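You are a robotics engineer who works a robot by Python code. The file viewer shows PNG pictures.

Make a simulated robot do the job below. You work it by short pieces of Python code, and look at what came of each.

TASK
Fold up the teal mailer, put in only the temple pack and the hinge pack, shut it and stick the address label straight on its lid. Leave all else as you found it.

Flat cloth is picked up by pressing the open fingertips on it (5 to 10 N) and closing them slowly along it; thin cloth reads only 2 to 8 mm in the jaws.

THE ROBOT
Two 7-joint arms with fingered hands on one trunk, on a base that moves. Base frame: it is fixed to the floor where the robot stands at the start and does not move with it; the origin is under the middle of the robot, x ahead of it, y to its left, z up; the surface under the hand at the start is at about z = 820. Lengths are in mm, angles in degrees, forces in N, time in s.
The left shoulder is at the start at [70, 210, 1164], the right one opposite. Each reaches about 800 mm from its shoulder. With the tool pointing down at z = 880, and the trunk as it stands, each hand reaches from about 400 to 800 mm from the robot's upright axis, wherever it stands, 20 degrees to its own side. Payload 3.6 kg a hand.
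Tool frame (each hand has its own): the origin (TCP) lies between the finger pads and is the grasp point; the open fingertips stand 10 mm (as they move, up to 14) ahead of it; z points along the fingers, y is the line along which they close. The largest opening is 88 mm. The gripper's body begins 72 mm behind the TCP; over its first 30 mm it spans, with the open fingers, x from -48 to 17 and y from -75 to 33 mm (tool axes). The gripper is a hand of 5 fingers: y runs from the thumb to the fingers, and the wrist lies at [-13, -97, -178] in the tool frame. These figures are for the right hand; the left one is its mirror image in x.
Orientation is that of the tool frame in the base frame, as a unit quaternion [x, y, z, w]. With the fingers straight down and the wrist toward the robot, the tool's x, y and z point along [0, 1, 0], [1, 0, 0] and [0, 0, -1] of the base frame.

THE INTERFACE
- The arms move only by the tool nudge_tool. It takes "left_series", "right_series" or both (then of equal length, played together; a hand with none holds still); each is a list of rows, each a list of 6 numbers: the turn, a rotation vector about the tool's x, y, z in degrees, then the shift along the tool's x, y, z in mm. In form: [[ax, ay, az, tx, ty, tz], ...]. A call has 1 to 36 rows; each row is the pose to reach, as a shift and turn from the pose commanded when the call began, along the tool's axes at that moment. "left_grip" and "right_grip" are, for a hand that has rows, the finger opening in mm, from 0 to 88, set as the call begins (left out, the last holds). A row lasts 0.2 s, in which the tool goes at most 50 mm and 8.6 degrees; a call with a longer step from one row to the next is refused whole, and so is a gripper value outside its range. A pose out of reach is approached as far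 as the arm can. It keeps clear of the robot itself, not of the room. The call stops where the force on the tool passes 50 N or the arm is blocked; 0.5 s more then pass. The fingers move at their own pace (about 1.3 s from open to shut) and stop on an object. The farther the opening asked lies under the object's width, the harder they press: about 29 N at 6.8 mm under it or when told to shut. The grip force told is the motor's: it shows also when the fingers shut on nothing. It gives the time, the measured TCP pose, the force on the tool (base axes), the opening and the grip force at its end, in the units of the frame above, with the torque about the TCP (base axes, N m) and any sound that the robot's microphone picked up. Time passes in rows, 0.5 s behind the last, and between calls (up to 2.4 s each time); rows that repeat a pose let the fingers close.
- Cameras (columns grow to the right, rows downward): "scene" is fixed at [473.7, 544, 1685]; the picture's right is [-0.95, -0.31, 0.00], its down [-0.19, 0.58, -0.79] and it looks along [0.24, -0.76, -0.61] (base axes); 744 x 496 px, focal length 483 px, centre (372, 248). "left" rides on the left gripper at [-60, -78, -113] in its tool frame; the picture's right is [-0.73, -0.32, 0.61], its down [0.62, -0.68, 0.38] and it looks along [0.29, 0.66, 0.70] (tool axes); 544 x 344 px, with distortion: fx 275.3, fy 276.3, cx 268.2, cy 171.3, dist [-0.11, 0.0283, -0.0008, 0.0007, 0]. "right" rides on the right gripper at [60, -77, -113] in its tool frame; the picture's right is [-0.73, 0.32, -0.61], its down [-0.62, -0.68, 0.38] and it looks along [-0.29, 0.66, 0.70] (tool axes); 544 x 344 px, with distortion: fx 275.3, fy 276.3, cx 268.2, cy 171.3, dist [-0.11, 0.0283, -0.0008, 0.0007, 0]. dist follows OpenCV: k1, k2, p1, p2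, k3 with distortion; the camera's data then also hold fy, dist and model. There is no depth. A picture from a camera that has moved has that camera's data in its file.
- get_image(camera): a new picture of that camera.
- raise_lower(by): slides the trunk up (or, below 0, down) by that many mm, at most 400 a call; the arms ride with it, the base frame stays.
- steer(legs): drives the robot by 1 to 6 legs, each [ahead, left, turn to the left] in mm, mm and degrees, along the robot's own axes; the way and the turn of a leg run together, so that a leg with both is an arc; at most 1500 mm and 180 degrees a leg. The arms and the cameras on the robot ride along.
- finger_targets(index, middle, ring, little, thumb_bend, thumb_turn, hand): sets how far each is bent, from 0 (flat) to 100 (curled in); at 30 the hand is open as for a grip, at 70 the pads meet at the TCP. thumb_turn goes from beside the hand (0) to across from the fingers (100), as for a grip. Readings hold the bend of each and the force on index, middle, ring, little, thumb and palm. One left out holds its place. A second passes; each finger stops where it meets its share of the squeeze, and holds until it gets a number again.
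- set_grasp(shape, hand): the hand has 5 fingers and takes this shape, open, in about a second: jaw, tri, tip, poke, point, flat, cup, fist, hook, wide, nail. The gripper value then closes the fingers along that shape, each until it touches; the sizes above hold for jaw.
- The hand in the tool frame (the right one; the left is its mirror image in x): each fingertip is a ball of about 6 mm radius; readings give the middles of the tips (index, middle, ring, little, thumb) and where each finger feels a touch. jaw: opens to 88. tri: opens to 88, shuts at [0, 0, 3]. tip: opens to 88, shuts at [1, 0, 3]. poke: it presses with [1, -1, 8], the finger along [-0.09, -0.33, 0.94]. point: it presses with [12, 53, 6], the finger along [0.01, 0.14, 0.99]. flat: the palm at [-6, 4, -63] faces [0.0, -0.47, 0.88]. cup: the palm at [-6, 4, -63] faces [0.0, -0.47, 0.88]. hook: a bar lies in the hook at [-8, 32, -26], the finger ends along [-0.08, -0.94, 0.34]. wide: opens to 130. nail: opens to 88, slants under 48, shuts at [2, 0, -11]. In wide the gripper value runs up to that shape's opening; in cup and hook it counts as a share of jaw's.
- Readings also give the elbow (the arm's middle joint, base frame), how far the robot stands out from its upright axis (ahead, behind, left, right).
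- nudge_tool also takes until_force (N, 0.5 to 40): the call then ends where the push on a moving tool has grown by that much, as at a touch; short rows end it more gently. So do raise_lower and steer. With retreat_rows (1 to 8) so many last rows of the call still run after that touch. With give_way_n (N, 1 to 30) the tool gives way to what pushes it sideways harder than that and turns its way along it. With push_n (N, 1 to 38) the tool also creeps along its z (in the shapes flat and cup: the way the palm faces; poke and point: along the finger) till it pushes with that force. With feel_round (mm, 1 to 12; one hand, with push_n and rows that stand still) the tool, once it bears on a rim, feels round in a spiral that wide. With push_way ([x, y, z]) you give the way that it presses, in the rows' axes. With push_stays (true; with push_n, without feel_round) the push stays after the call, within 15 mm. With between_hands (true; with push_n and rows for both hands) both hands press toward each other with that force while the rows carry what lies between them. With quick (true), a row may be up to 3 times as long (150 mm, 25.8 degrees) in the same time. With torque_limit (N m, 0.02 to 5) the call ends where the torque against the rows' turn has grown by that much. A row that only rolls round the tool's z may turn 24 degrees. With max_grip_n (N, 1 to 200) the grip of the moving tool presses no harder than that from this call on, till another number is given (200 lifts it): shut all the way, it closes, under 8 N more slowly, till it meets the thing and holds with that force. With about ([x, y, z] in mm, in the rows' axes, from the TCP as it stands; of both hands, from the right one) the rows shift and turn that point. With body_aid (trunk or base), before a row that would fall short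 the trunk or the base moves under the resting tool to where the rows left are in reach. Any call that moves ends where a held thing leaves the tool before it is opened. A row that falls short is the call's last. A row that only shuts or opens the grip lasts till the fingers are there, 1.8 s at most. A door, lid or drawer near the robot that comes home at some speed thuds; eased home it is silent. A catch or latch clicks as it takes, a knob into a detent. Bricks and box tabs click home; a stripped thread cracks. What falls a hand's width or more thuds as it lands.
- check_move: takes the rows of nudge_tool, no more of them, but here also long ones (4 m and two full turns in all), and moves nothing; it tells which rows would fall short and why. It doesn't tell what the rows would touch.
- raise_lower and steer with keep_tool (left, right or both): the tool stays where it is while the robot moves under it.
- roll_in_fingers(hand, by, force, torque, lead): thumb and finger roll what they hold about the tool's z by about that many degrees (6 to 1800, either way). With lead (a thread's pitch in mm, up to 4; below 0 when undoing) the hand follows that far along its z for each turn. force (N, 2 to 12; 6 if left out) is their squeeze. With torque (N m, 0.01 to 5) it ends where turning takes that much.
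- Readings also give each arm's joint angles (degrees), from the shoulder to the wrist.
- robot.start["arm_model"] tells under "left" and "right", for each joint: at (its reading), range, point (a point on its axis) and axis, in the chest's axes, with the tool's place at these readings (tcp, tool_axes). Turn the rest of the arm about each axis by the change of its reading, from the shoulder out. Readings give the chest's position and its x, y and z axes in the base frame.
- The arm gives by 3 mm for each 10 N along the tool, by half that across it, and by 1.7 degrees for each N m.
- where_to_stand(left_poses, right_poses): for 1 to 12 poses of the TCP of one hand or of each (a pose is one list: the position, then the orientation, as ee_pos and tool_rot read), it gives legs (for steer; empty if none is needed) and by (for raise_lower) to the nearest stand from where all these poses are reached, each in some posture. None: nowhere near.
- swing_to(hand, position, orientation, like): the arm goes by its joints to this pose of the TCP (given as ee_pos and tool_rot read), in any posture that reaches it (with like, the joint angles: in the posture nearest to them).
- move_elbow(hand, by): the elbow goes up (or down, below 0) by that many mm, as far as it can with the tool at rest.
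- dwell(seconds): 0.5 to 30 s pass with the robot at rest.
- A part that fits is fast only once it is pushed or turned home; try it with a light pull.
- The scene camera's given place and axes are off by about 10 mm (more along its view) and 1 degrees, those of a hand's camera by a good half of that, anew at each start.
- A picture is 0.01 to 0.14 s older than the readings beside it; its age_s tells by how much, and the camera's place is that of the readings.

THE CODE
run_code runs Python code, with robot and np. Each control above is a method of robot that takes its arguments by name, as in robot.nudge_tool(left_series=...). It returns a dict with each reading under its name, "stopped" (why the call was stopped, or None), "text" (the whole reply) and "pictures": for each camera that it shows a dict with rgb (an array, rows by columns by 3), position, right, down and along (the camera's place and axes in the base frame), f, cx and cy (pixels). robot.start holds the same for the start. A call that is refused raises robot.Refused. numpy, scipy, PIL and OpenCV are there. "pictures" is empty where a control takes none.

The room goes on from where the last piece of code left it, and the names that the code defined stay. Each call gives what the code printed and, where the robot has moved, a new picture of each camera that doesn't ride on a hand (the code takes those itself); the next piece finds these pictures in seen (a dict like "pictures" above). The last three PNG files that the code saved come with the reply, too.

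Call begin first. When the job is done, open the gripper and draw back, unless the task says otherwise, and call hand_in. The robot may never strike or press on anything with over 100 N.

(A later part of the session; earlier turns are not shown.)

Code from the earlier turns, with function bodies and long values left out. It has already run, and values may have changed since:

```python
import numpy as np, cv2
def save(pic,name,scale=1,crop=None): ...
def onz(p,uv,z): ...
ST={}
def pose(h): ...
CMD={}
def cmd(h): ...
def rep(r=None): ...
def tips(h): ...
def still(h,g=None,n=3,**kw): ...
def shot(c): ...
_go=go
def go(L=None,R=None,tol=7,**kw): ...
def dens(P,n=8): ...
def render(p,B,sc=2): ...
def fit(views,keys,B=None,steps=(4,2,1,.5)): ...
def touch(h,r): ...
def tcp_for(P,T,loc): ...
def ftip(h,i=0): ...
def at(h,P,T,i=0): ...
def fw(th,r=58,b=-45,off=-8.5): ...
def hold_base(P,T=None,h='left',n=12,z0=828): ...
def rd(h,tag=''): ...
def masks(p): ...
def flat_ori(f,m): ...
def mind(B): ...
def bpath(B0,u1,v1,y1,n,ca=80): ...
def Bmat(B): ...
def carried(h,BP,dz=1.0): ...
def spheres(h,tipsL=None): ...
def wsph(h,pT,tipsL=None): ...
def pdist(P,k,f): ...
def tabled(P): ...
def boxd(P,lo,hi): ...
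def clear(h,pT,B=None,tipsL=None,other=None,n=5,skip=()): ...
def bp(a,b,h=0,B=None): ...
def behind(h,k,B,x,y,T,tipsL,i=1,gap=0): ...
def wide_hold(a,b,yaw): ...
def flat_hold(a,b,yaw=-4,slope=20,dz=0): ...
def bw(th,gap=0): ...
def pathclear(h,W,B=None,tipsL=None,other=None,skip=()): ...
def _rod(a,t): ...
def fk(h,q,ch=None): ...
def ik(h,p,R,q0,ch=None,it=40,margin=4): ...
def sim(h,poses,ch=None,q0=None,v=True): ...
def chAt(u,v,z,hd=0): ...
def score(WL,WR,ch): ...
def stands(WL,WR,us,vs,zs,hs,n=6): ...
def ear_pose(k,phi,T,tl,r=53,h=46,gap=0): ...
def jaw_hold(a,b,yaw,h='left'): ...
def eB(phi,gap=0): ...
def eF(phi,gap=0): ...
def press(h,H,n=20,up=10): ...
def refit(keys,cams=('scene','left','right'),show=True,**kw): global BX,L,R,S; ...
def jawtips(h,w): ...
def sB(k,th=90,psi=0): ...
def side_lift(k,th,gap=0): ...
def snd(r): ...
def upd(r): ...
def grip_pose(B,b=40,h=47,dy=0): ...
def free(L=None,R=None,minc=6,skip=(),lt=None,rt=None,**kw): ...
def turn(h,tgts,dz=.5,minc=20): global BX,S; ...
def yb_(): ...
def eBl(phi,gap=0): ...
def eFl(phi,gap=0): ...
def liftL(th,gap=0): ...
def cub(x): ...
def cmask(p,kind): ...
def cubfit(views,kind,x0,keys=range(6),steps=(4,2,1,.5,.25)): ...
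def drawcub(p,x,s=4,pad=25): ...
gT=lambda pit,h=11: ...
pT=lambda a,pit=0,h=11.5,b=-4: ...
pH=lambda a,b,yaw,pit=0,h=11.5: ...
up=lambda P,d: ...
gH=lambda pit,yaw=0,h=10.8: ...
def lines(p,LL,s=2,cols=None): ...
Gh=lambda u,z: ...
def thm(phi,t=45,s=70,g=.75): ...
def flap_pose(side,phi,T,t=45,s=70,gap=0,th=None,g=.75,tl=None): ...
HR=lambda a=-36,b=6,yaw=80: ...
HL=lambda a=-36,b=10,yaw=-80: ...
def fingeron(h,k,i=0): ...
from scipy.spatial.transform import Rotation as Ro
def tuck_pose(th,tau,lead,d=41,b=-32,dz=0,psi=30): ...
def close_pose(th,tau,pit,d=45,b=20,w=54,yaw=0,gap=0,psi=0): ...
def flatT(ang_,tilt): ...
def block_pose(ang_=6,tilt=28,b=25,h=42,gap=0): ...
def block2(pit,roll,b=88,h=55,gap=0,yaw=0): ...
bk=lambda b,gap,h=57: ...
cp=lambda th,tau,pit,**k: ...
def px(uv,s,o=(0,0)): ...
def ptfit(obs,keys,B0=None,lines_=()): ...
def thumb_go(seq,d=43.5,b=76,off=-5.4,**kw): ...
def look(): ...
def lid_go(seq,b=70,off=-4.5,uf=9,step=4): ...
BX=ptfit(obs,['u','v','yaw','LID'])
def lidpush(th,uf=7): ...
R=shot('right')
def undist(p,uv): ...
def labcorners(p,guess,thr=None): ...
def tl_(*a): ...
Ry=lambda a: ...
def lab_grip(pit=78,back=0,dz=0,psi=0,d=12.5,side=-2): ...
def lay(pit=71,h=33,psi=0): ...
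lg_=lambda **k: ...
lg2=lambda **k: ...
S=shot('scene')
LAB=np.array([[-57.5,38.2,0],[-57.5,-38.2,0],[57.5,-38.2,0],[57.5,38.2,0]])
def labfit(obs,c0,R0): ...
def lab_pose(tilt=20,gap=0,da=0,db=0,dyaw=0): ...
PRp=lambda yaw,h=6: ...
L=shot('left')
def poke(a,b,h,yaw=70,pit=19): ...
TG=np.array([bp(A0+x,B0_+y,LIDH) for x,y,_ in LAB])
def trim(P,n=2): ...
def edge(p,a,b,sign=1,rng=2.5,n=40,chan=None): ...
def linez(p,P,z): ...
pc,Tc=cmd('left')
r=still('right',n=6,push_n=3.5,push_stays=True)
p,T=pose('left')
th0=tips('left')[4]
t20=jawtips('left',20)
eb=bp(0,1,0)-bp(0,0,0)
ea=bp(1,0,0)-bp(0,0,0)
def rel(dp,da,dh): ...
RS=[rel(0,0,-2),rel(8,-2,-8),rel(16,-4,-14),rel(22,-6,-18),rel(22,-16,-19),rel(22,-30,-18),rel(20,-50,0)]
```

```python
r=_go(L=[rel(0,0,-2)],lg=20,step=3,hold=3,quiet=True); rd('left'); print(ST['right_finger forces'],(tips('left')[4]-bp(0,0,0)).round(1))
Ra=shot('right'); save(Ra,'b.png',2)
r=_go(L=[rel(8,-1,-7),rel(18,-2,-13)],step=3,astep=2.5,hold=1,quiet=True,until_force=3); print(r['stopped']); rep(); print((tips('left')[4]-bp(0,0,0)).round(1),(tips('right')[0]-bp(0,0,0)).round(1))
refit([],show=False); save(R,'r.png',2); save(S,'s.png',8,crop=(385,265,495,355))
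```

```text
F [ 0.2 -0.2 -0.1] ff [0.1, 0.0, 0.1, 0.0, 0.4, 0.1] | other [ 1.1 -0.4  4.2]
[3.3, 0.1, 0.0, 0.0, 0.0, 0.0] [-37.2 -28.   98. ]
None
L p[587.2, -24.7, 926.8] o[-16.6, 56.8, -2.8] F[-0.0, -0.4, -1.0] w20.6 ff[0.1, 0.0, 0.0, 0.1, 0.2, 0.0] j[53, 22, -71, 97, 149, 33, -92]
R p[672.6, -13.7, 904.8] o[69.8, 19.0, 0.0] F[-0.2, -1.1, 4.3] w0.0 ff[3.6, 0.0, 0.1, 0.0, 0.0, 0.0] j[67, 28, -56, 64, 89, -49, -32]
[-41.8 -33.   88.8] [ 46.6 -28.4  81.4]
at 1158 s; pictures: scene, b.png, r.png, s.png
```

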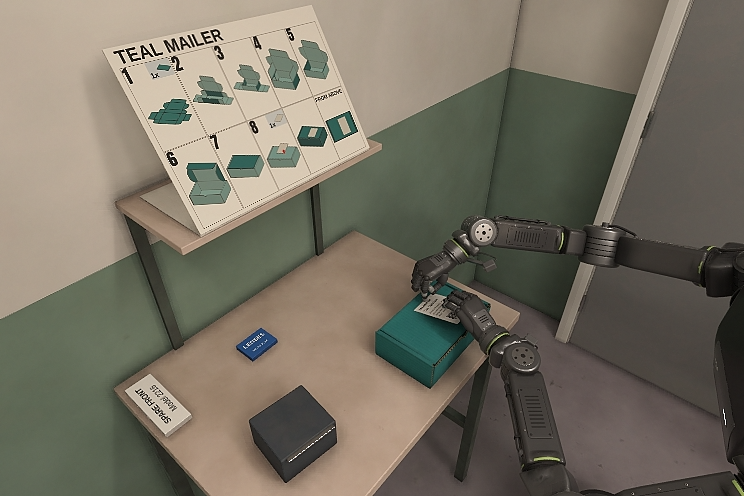

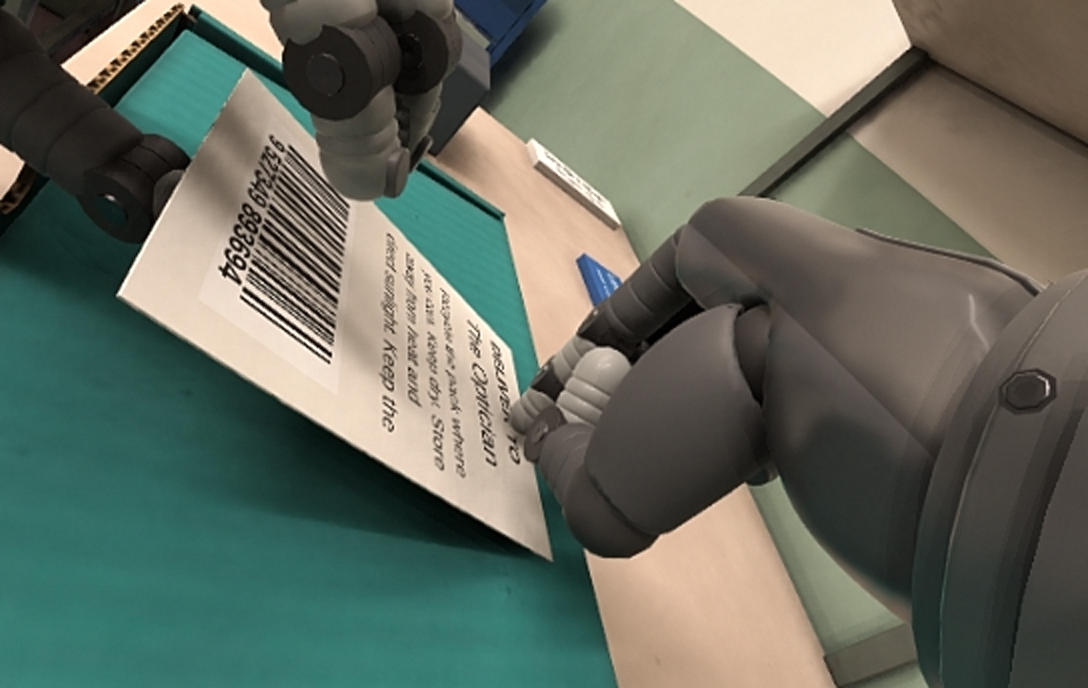

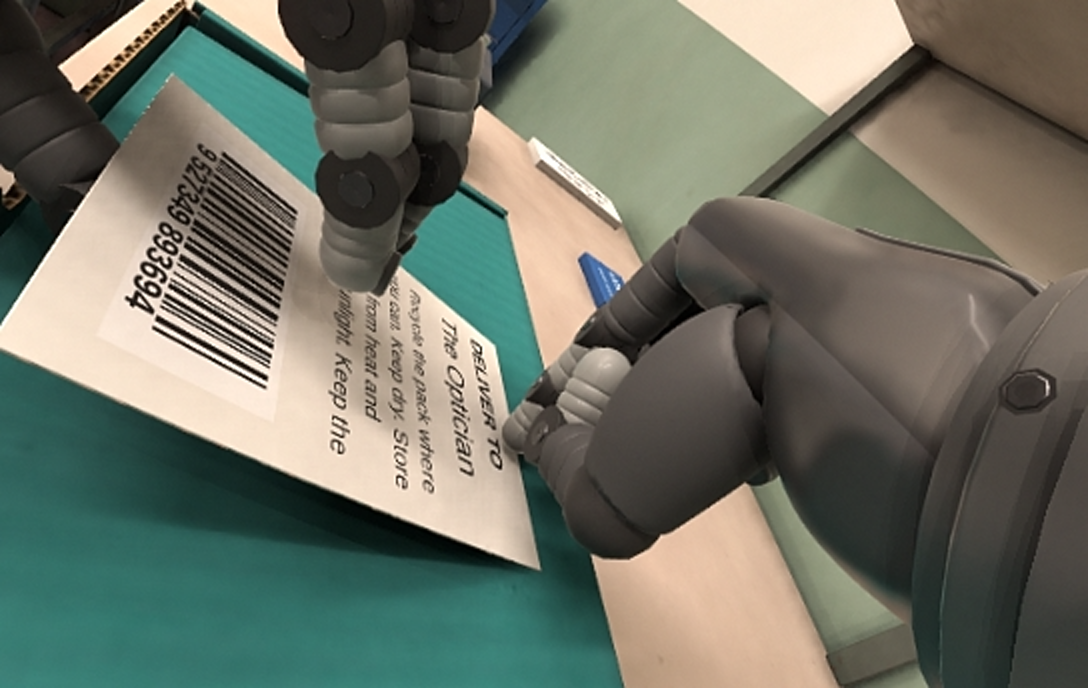

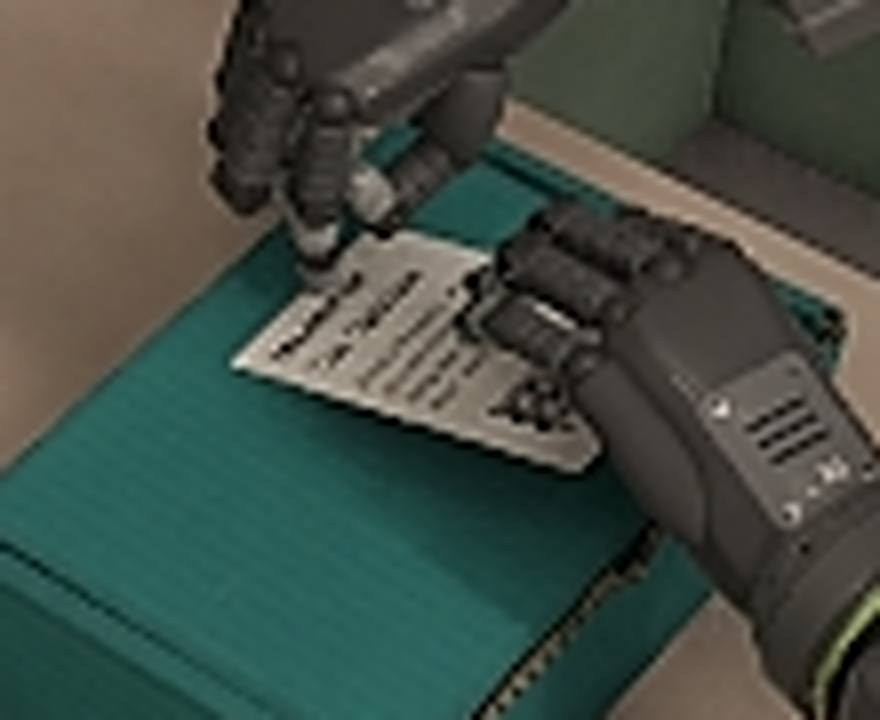

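```python
obs=[(R,0,px((172,73),2)),(R,2,px((541,571),2)),(R,3,px((493,346),2)),(S,3,px((232,365),8,(385,265))),(S,0,px((578,474),8,(385,265)))]
c,Rm=labfit(obs,bp(-5,-21,88),Ro.from_euler('ZYX',[1.6,14,0],degrees=True).as_matrix())
Q=c+LAB@Rm.T; print((Q-c).round(1), np.array([[(q-bp(0,0,0))@ea,(q-bp(0,0,0))@eb,q[2]-BX['z']] for q in Q]).round(1))
print('left tips in label',((tips('left')-c)@Rm).round(1).tolist()); print('right tip',((tips('right')[0]-c)@Rm).round(1))
print('label far',linez(R,edge(R,px((495,356),2),px((505,405),2),chan=0),895),linez(R,edge(R,px((520,472),2),px((539,562),2),chan=0),895))
print('lid back',linez(R,edge(R,px((510,228),2),px((541,360),2),chan=0,rng=3),895),linez(R,edge(R,px((594,568),2),px((620,680),2),chan=0,rng=3),895))
save(L,'l.png',2)
```

```text
label [616.6 -18.2 908.8] ypr [ 3.6 13.9 -0.2] res [-0.1 -0.1 -0.1 -0.2  0.2  0.3 -0.3  0.1  0.2 -0. ]
[[-58.1  34.6  13.7]
 [-53.3 -41.6  13.9]
 [ 58.1 -34.6 -13.7]
 [ 53.3  41.6 -13.9]] [[-62.7   7.6 101.1]
 [-60.  -68.7 101.3]
 [ 51.6 -64.8  73.6]
 [ 48.8  11.5  73.4]]
left tips in label [[-27.9, -12.7, 23.9], [-22.4, 1.0, 24.0], [-20.0, 13.6, 26.1], [-25.3, 29.9, 33.1], [-36.5, -1.9, -7.5]]
right tip [51.2 -2.9  6.5]
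label far (3.5, array([50.1, -1.1, 73.5])) (3.13, array([ 52.8, -48.4,  73.5]))
lid back (1.82, array([71.6, 59. , 73.5])) (2.03, array([ 75.8, -74. ,  73.5]))
at 1158 s; pictures: l.png
```

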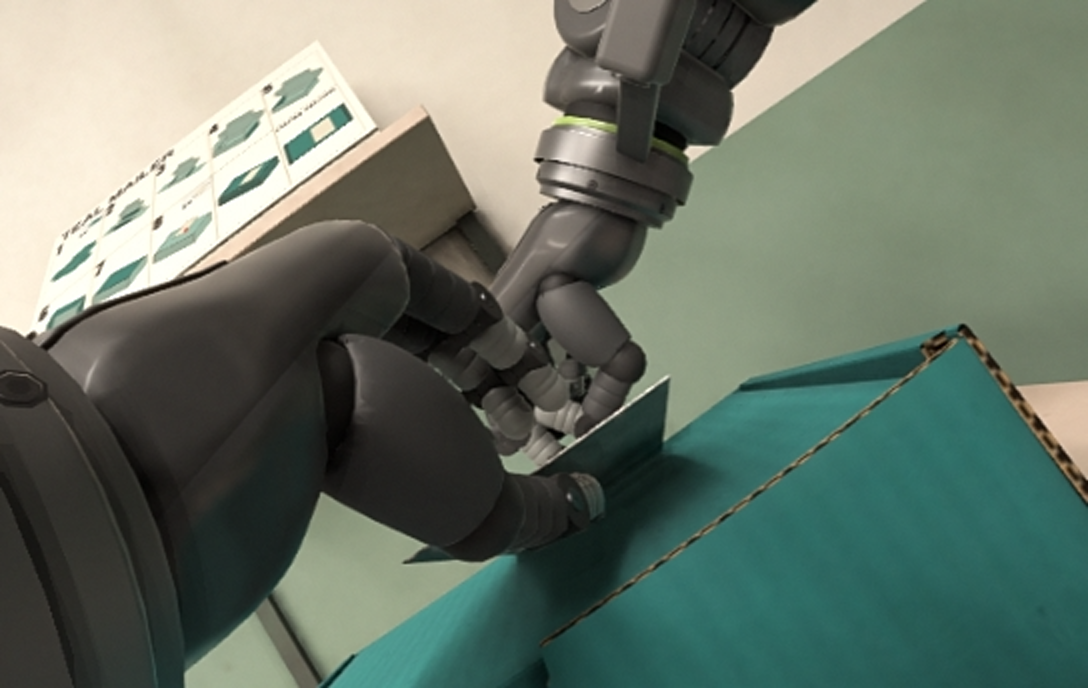

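```python
pl,Tl=cmd('left'); pr,Tr=pose('right'); CMD.pop('right',None); pr,Tr=cmd('right')
r=_go(L=(pl+7*ea+9*eb,Tl),R=(pr+7.5*ea+6.5*eb+[0,0,-0.3],Tr),step=1.5,hold=2,quiet=True); rep(); print((tips('left')[4]-bp(0,0,0)).round(1),(tips('right')[0]-bp(0,0,0)).round(1))
refit([],show=False); save(R,'r.png',2); save(S,'s.png',8,crop=(385,265,495,355))
```

```text
L p[594.0, -16.4, 925.7] o[-16.7, 56.8, -2.9] F[-0.1, 0.4, 0.0] w19.7 ff[0.1, 0.0, 0.0, 0.0, 0.0, 0.0] j[53, 22, -71, 95, 149, 31, -92]
R p[679.3, -7.2, 902.5] o[69.9, 18.9, -0.0] F[-0.5, 0.4, -0.2] w0.0 ff[0.1, 0.0, 0.0, 0.0, 0.0, 0.0] j[68, 26, -56, 60, 90, -50, -34]
[-34.1 -25.2  88.9] [ 56.6 -15.7  78.6]
at 1160 s; pictures: scene, r.png, s.png
```

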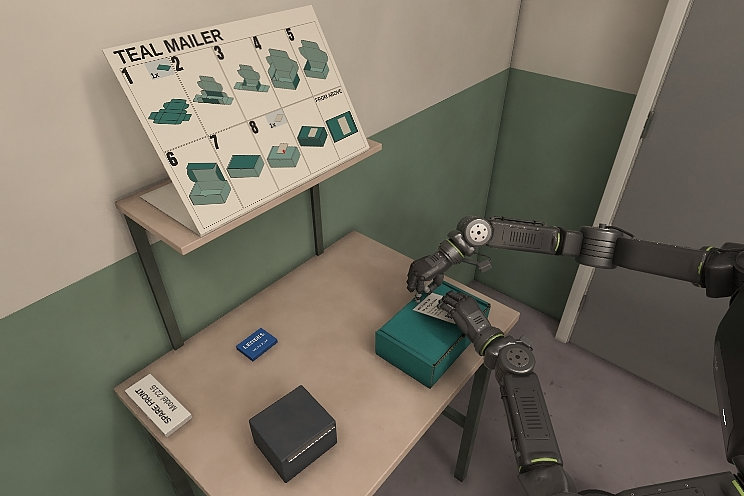

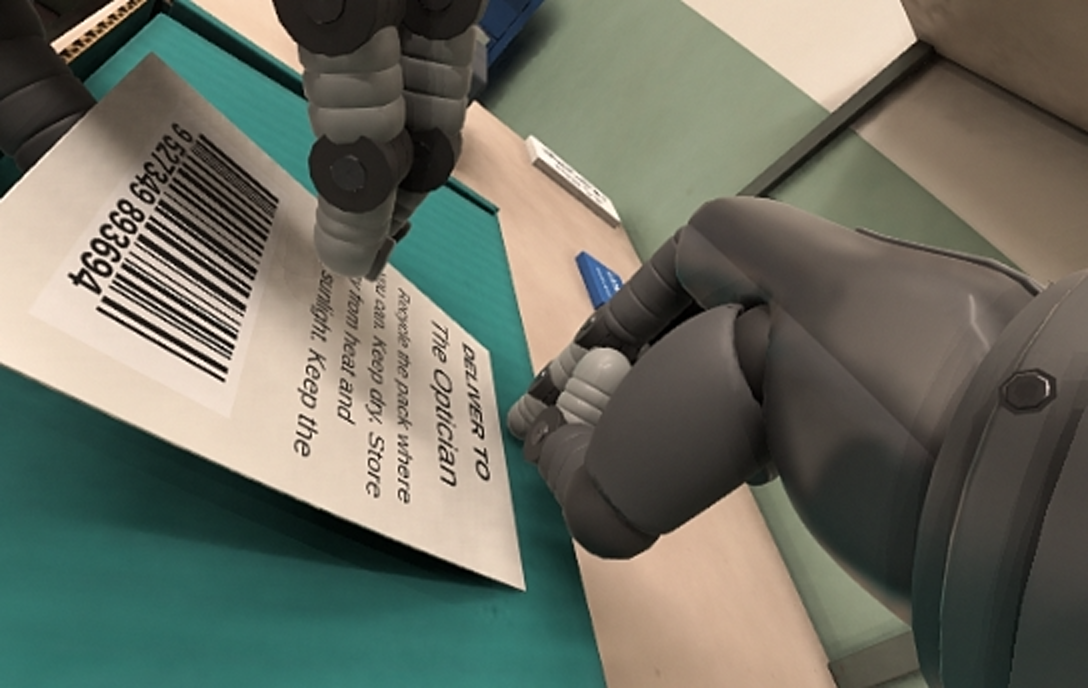

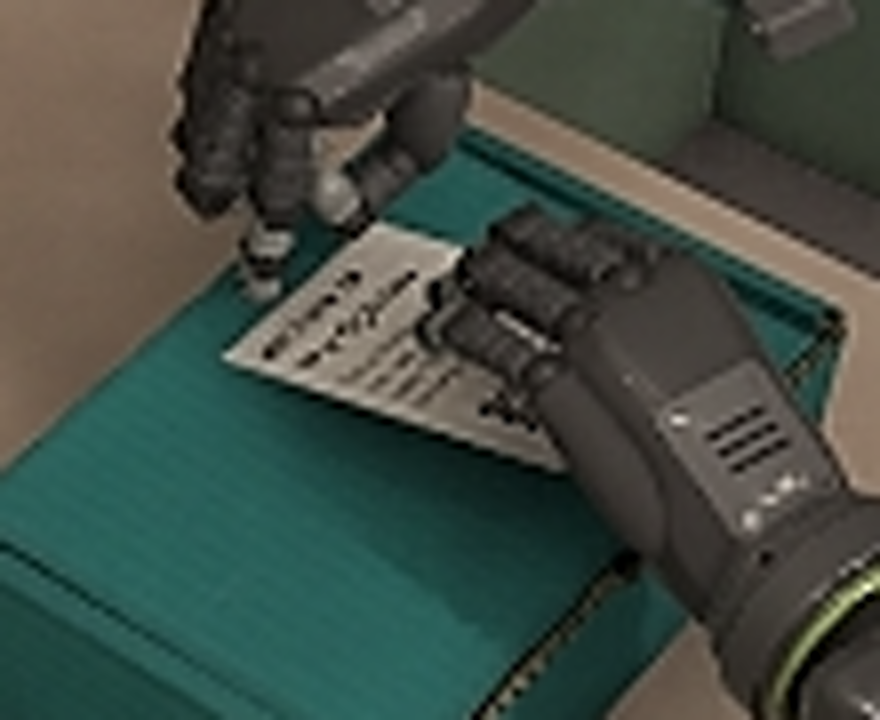

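```python
def labrep(c,Rm):
    Q=c+LAB@Rm.T; A=np.array([[(q-bp(0,0,0))@ea,(q-bp(0,0,0))@eb,q[2]-BX['z']] for q in Q]); print(A.round(1).tolist(),'far mid',((A[2]+A[3])/2).round(1))
    print('left thumb',((tips('left')[4]-c)@Rm).round(1),'right tip',((tips('right')[0]-c)@Rm).round(1))
obs=[(R,0,px((153,51),2)),(R,2,px((526,590),2)),(R,3,px((489,353),2)),(S,3,px((222,356),8,(385,265))),(S,2,px((378,222),8,(385,265)))]
c,Rm=labfit(obs,c,Rm); labrep(c,Rm)
print('label far',linez(R,edge(R,px((491,364),2),px((524,580),2),chan=0),895))
print('lid back',linez(R,edge(R,px((501,225),2),px((532,360),2),chan=0,rng=3),895),linez(R,edge(R,px((578,560),2),px((604,680),2),chan=0,rng=3),895))
```

```text
label [617.3 -12.2 910.9] ypr [-1.3 13.3 -1.6] res [-0.3 -0.3 -0.2 -0.1  0.3  0.5 -0.8  0.2 -0.1 -0.3]
[[-58.9, 18.4, 101.6], [-62.3, -57.9, 103.7], [49.4, -63.6, 77.2], [52.9, 12.7, 75.1]] far mid [ 51.2 -25.5  76.1]
left thumb [-29.   -3.   -7.5] right tip [61.3  8.3  3.7]
label far (1.03, array([ 54.5, -26.3,  73.5]))
lid back (1.71, array([73. , 63.3, 73.5])) (1.93, array([ 76.9, -64.7,  73.5]))
at 1160 s; pictures: none, as the robot has not moved
```

```python
pr,Tr=pose('right'); go(R=(pr+[2,-5,28],Tr),step=10,hold=1,quiet=True)
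p,T=pose('left'); th0=tips('left')[4]; t20=(tips('left')-p)@T
r=_go(L=[rel(-9,0,6),rel(-19,0,11)],step=3,astep=2.5,hold=1,quiet=True,until_force=3); print(r['stopped']); print(clear('left',pose('left'),BX,None,None,1))
Ra=shot('right'); save(Ra,'b.png',2)
r=still('left',0,n=5,max_grip_n=14); rep()
refit([],show=False); save(R,'r.png',2); save(L,'l.png',2)
```

```text
None
[(5, 't', 'LID')]
L p[589.0, -16.4, 936.0] o[-17.0, 74.6, 3.3] F[-0.5, -0.1, 0.7] w0.0 ff[10.9, 1.3, 2.5, 0.4, 15.1, 0.0] j[35, 14, -51, 89, 87, 17, -59]
R p[682.4, -11.0, 931.0] o[69.9, 18.9, -0.0] F[-0.4, -0.5, 0.2] w0.0 ff[0.1, 0.1, 0.1, 0.0, 0.1, 0.0] j[71, 27, -55, 61, 89, -52, -32]
at 1166 s; pictures: scene, b.png, r.png, l.png
```

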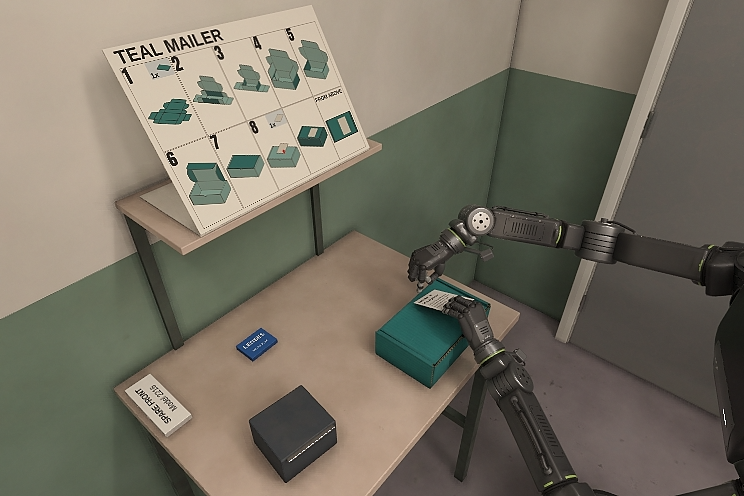

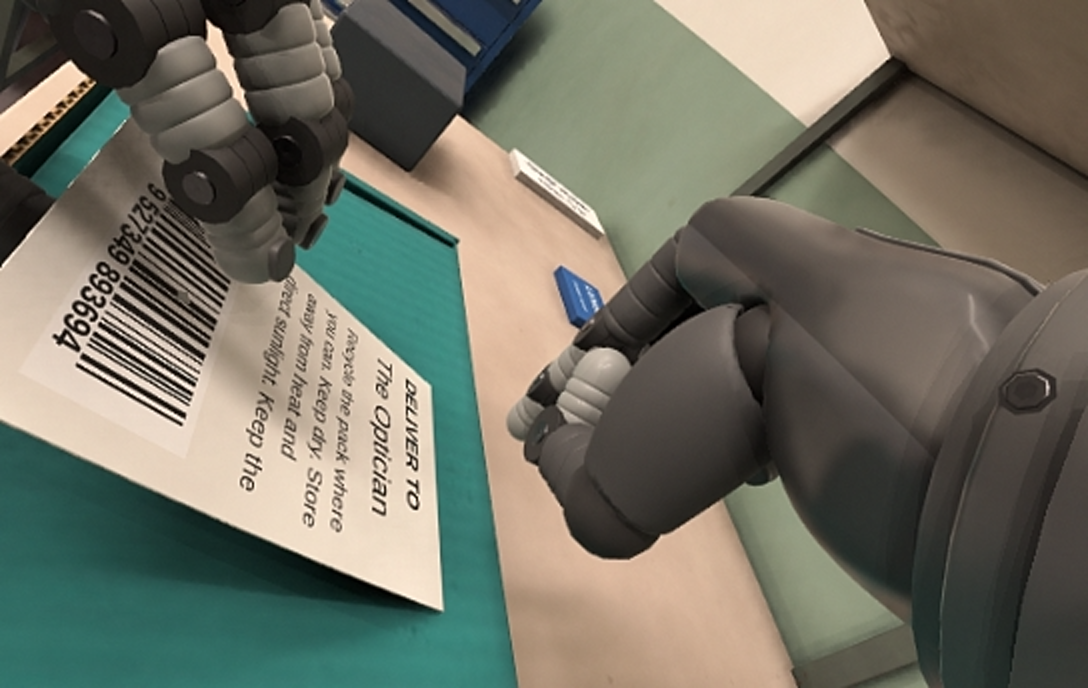

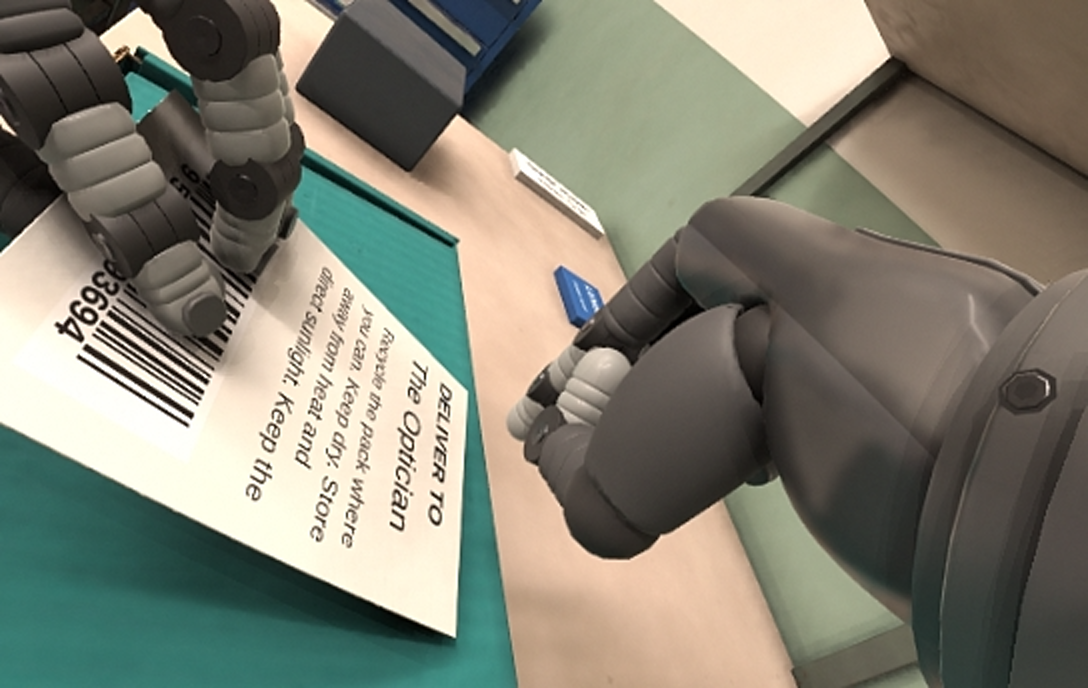

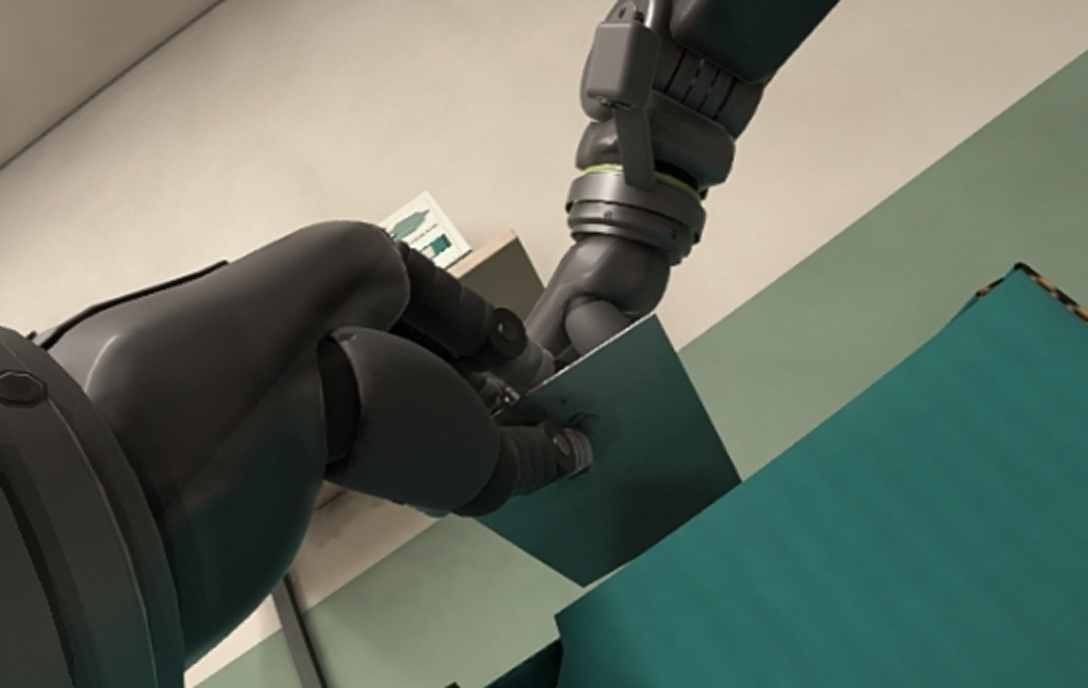

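```python
save(S,'s.png',8,crop=(385,265,495,355))
obs=[(R,0,px((173,91),2)),(R,2,px((456,638),2)),(R,3,px((467,389),2)),(L,1,px((654,314),2)),(L,3,px((585,588),2))]
c,Rm=labfit(obs,c,Rm); labrep(c,Rm)
p,T=pose('left'); HC,HRm=(c-p)@T,T.T@Rm
tl0=(tips('left')-p)@T
for tilt in (19,21,23): P=lab_pose(tilt); print(tilt,(P[0]-bp(0,0,0)).round(1),clear('left',P,BX,tl0,None,2))
sim('left',[lab_pose(21,gap=8)])
```

```text
label [621.8 -20.9 924.8] ypr [-2.4 19.   5.4] res [-0.5 -1.1  0.4  0.3  0.7  1.1  0.1  0.4 -0.4  0.7]
[[-50.9, 10.2, 125.5], [-58.5, -65.5, 118.6], [49.9, -73.0, 81.1], [57.6, 2.7, 87.9]] far mid [ 53.7 -35.2  84.5]
left thumb [-31.4  -0.1  -5.4] right tip [53.9 15.5 20.4]
19 [-31.  -18.7 103.1] [(1, 't', 'LID'), (2, 't', 'F')]
21 [-29.9 -18.7 106.2] [(5, 't', 'LID'), (6, 't', 'T')]
23 [-28.7 -18.7 109.2] [(9, 't', 'LID'), (10, 't', 'T')]
[592.  -8. 936.] [ 30.   8. -46.  90.  96.  19. -72.] 0.0 elb [142. 170. 841.] wr [400.  41. 891.]
at 1166 s; pictures: s.png
```

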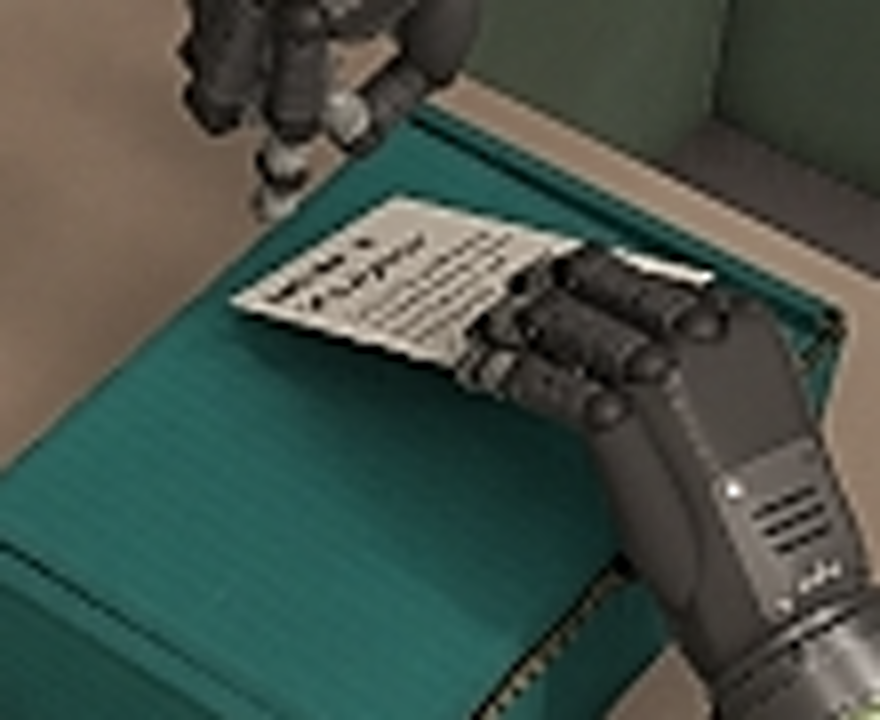

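```python
go(L=[lab_pose(21,gap=9),lab_pose(21,gap=6)],step=4,astep=2,hold=2,quiet=True)
go(R=poke(47,-23,108),step=6,hold=2,quiet=True)
refit([],show=False); p,T=pose('left'); Q=p+T@HC+LAB@(T@HRm).T
lines(R,[np.r_[Q,Q[:1]],np.r_[TG,TG[:1]]]).save('r.png'); lines(L,[np.r_[Q,Q[:1]]]).save('l.png'); save(S,'s.png',8,crop=(385,265,495,355)); rep()
```

```text
L p[591.6, -9.5, 934.6] o[-11.2, 73.9, -2.2] F[0.9, -0.0, -0.5] w0.0 ff[8.8, 2.0, 0.8, 0.3, 11.8, 0.0] j[30, 9, -47, 90, 97, 20, -72]
R p[667.9, -16.2, 930.8] o[70.3, 18.8, 0.1] F[-0.5, -0.2, 0.3] w0.0 ff[0.0, 0.1, 0.0, 0.0, 0.0, 0.0] j[69, 29, -56, 66, 89, -52, -30]
at 1168 s; pictures: scene, r.png, l.png, s.png
```

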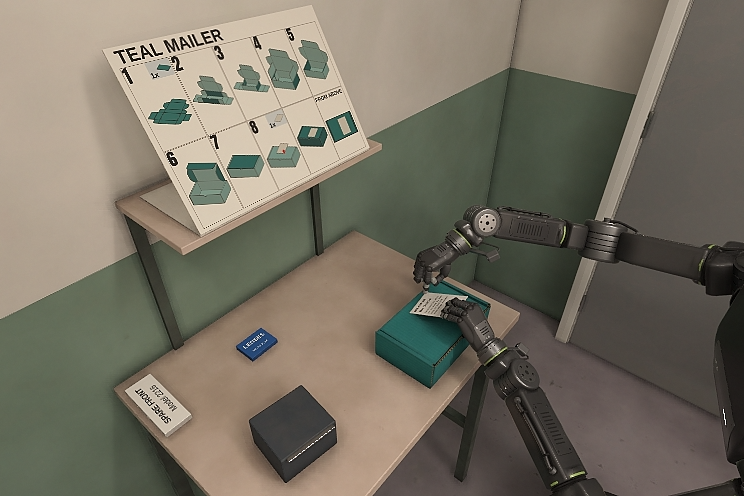

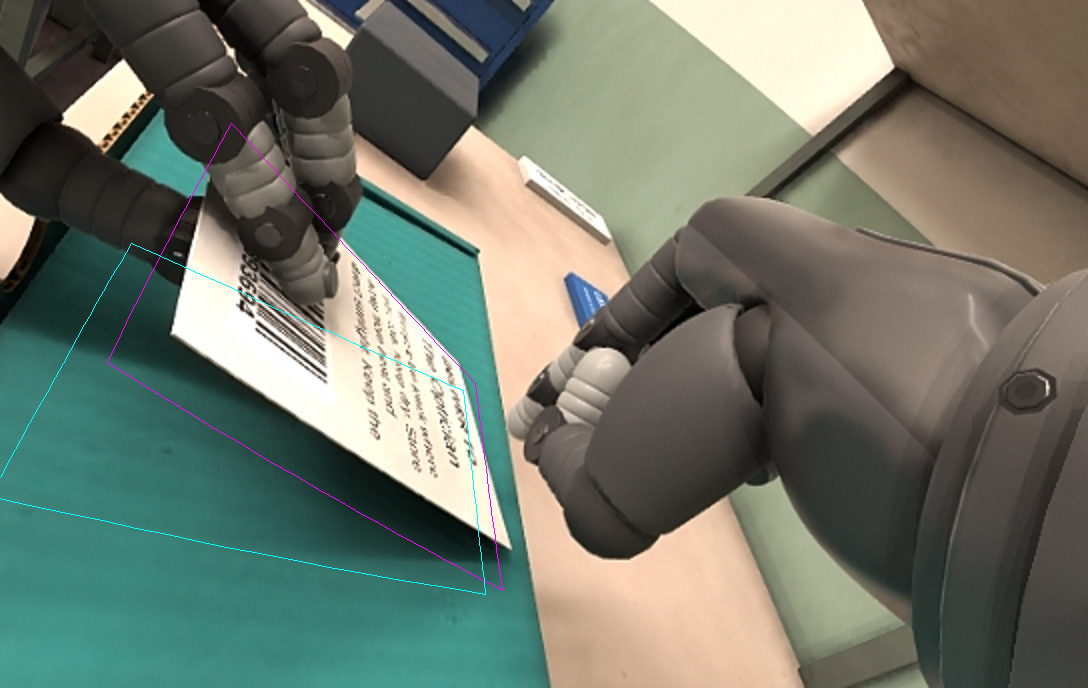

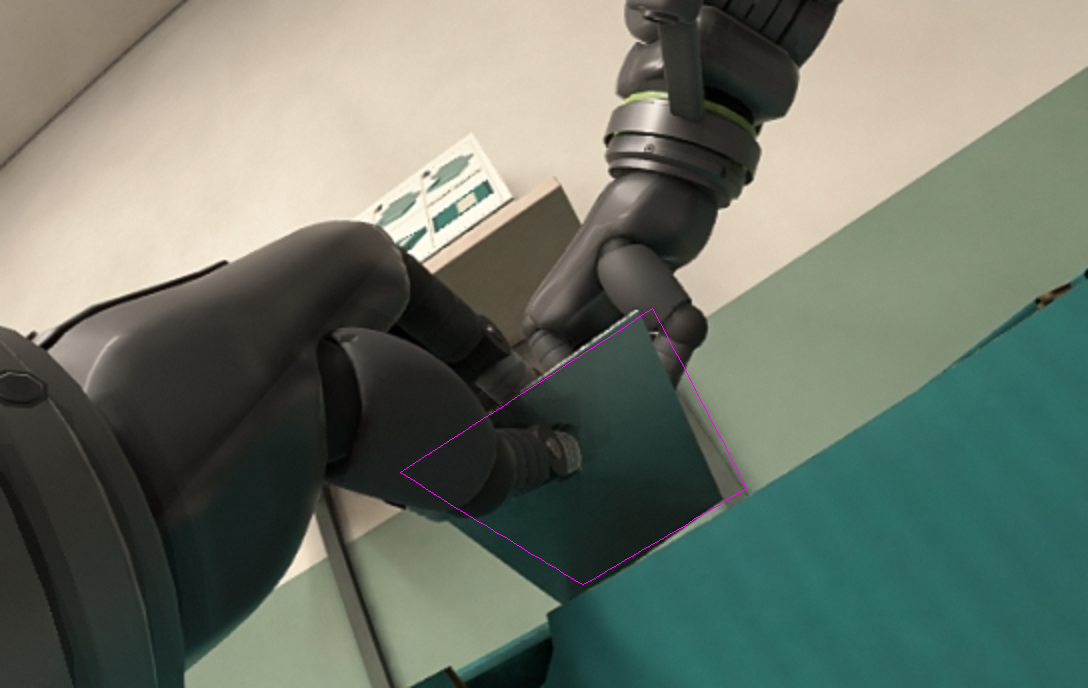

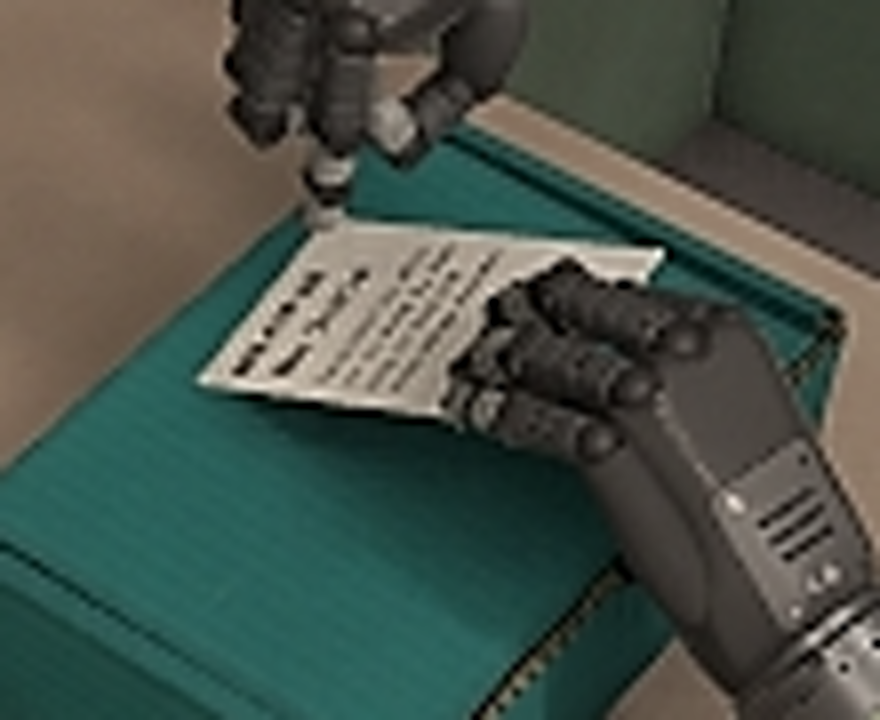

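```python
so4=(385,265)
obs=[(R,1,px((170,333),2)),(R,2,px((511,550),2)),(R,3,px((458,362),2)),(L,1,px((637,309),2)),(S,3,px((197,381),8,so4)),(S,1,px((664,248),8,so4))]
c,Rm=labfit(obs,c,Rm); labrep(c,Rm)
p,T=pose('left'); HC,HRm=(c-p)@T,T.T@Rm; tl0=(tips('left')-p)@T
for tilt in (21,23): P=lab_pose(tilt); print(tilt,(P[0]-bp(0,0,0)).round(1),clear('left',P,BX,tl0,None,2))
go(L=[lab_pose(22,gap=7)],step=4,astep=2,hold=3,quiet=True)
refit([],show=False); p,T=pose('left'); Q=p+T@HC+LAB@(T@HRm).T
lines(R,[np.r_[Q,Q[:1]],np.r_[TG,TG[:1]]]).save('r.png'); lines(L,[np.r_[Q,Q[:1]]]).save('l.png'); save(S,'s.png',8,crop=(385,265,495,355)); rep()
```

```text
label [624.6  -4.6 923.6] ypr [ 6.2 22.9 -4.5] res [-0.3  0.9  0.   0.  -0.1  0.  -1.  -0.5 -0.8  0.1 -0.1  0.1]
[[-54.3, 18.4, 121.7], [-45.9, -57.3, 127.2], [59.8, -48.8, 82.5], [51.4, 26.9, 77.0]] far mid [ 55.6 -11.   79.8]
left thumb [-32.4   0.2  -6.9] right tip [ 35.3 -16.3  17.9]
21 [-30.7 -22.9 103.9] [(1, 't', 'LID'), (2, 't', 'T')]
23 [-29.6 -22.9 107. ] [(5, 't', 'LID'), (7, 't', 'F')]
L p[590.7, -12.4, 934.5] o[-17.3, 73.8, 2.0] F[-0.8, 0.3, 0.9] w0.0 ff[9.4, 1.6, 0.9, 0.6, 12.5, 0.0] j[34, 13, -50, 89, 88, 15, -59]
R p[668.0, -16.3, 930.8] o[70.3, 18.8, 0.1] F[-0.1, 0.3, -0.3] w0.0 ff[0.0, 0.1, 0.0, 0.0, 0.0, 0.0] j[69, 29, -56, 66, 89, -52, -30]
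at 1171 s; pictures: scene, r.png, l.png, s.png
```

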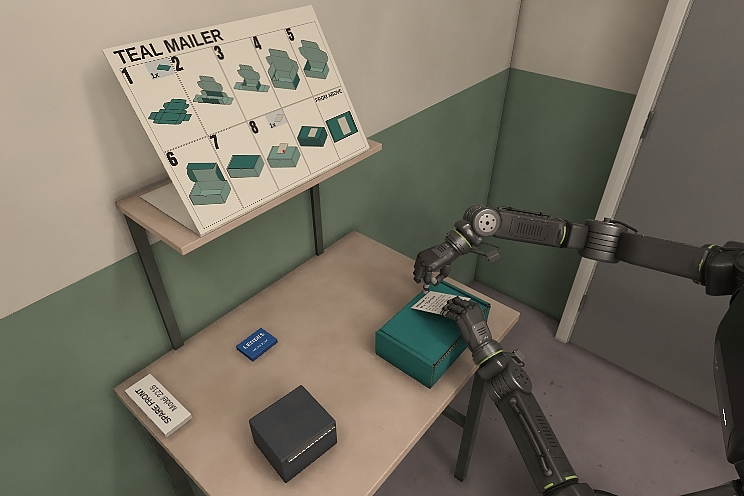

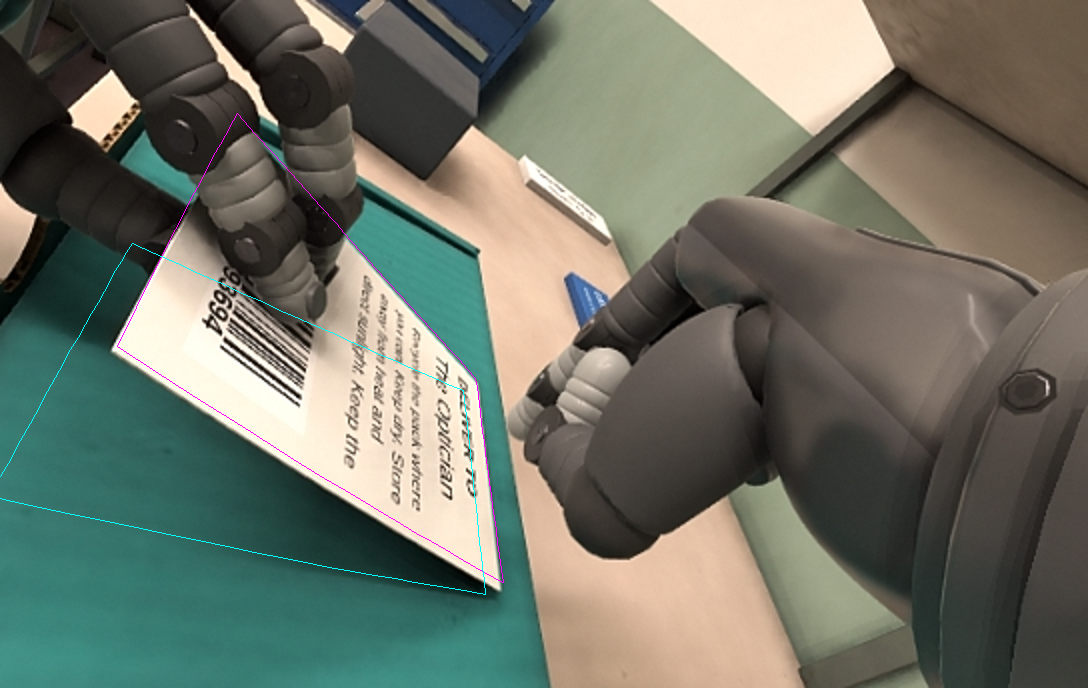

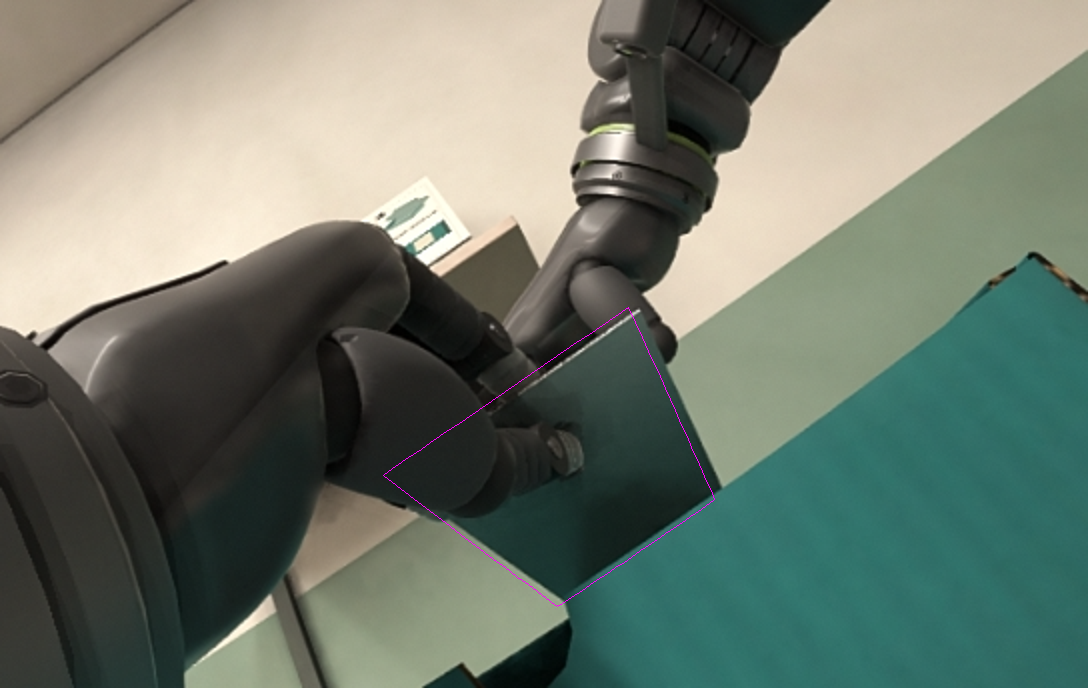

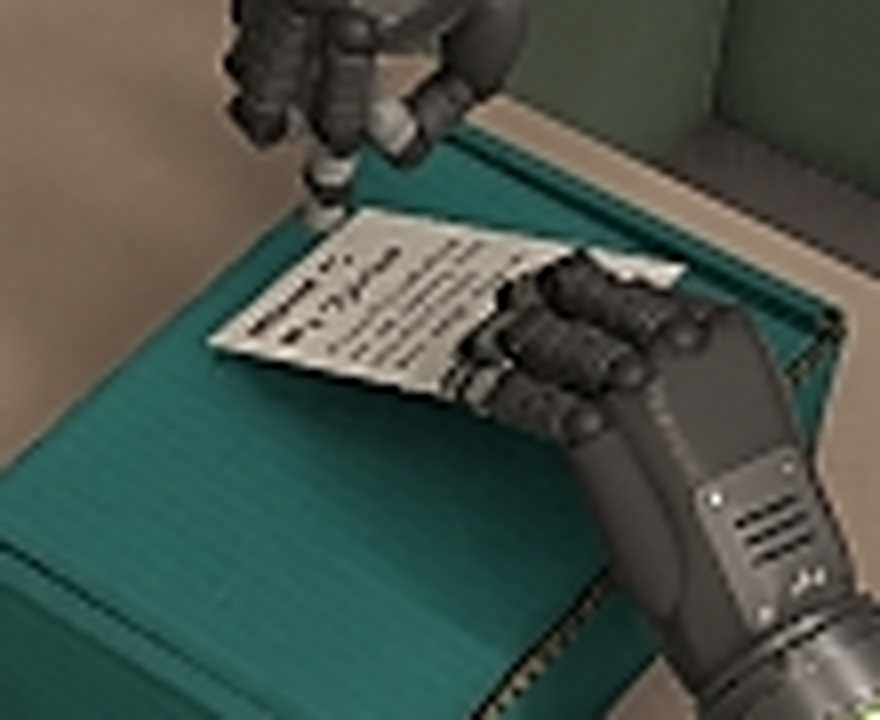

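```python
obs=[(R,1,px((111,348),2)),(R,2,px((502,590),2)),(R,3,px((476,383),2)),(L,1,px((639,310),2)),(S,3,px((207,343),8,so4)),(S,2,px((362,208),8,so4)),(S,1,px((685,264),8,so4))]
c,Rm=labfit(obs,c,Rm); labrep(c,Rm)
p,T=pose('left'); HC,HRm=(c-p)@T,T.T@Rm
P=lab_pose(22.5,gap=0.5,da=1,db=0.5); pc,Tc=cmd('left')
_go(L=(pc+(P[0]-p),P[1]@T.T@Tc),step=2,astep=2,hold=2,quiet=True); rd('left'); print(clear('left',pose('left'),BX,None,None,1))
refit([],show=False); p,T=pose('left'); Q=p+T@HC+LAB@(T@HRm).T
lines(R,[np.r_[TG,TG[:1]]]).save('r.png'); save(S,'s.png',8,crop=(385,265,495,355))
```

```text
label [624.1 -11.6 923.3] ypr [ 1.1 21.4 -0.1] res [-0.5  1.  -0.2  0.   0.   0.2 -1.4 -0.5 -0.6  0.1 -0.8 -0.2 -0.   0.1]
[[-51.2, 16.4, 122.7], [-51.8, -60.0, 122.8], [55.3, -60.8, 80.9], [55.9, 15.6, 80.8]] far mid [ 55.6 -22.6  80.8]
left thumb [-32.8  -0.6  -5.7] right tip [37.3 -4.4 19.2]
 F [0.1 0.8 1. ] ff [8.8, 1.4, 0.8, 0.3, 11.2, 0.1] | other [-0.4 -0.4  1.2]
[(7, 't', 'LID')]
at 1172 s; pictures: scene, r.png, s.png
```

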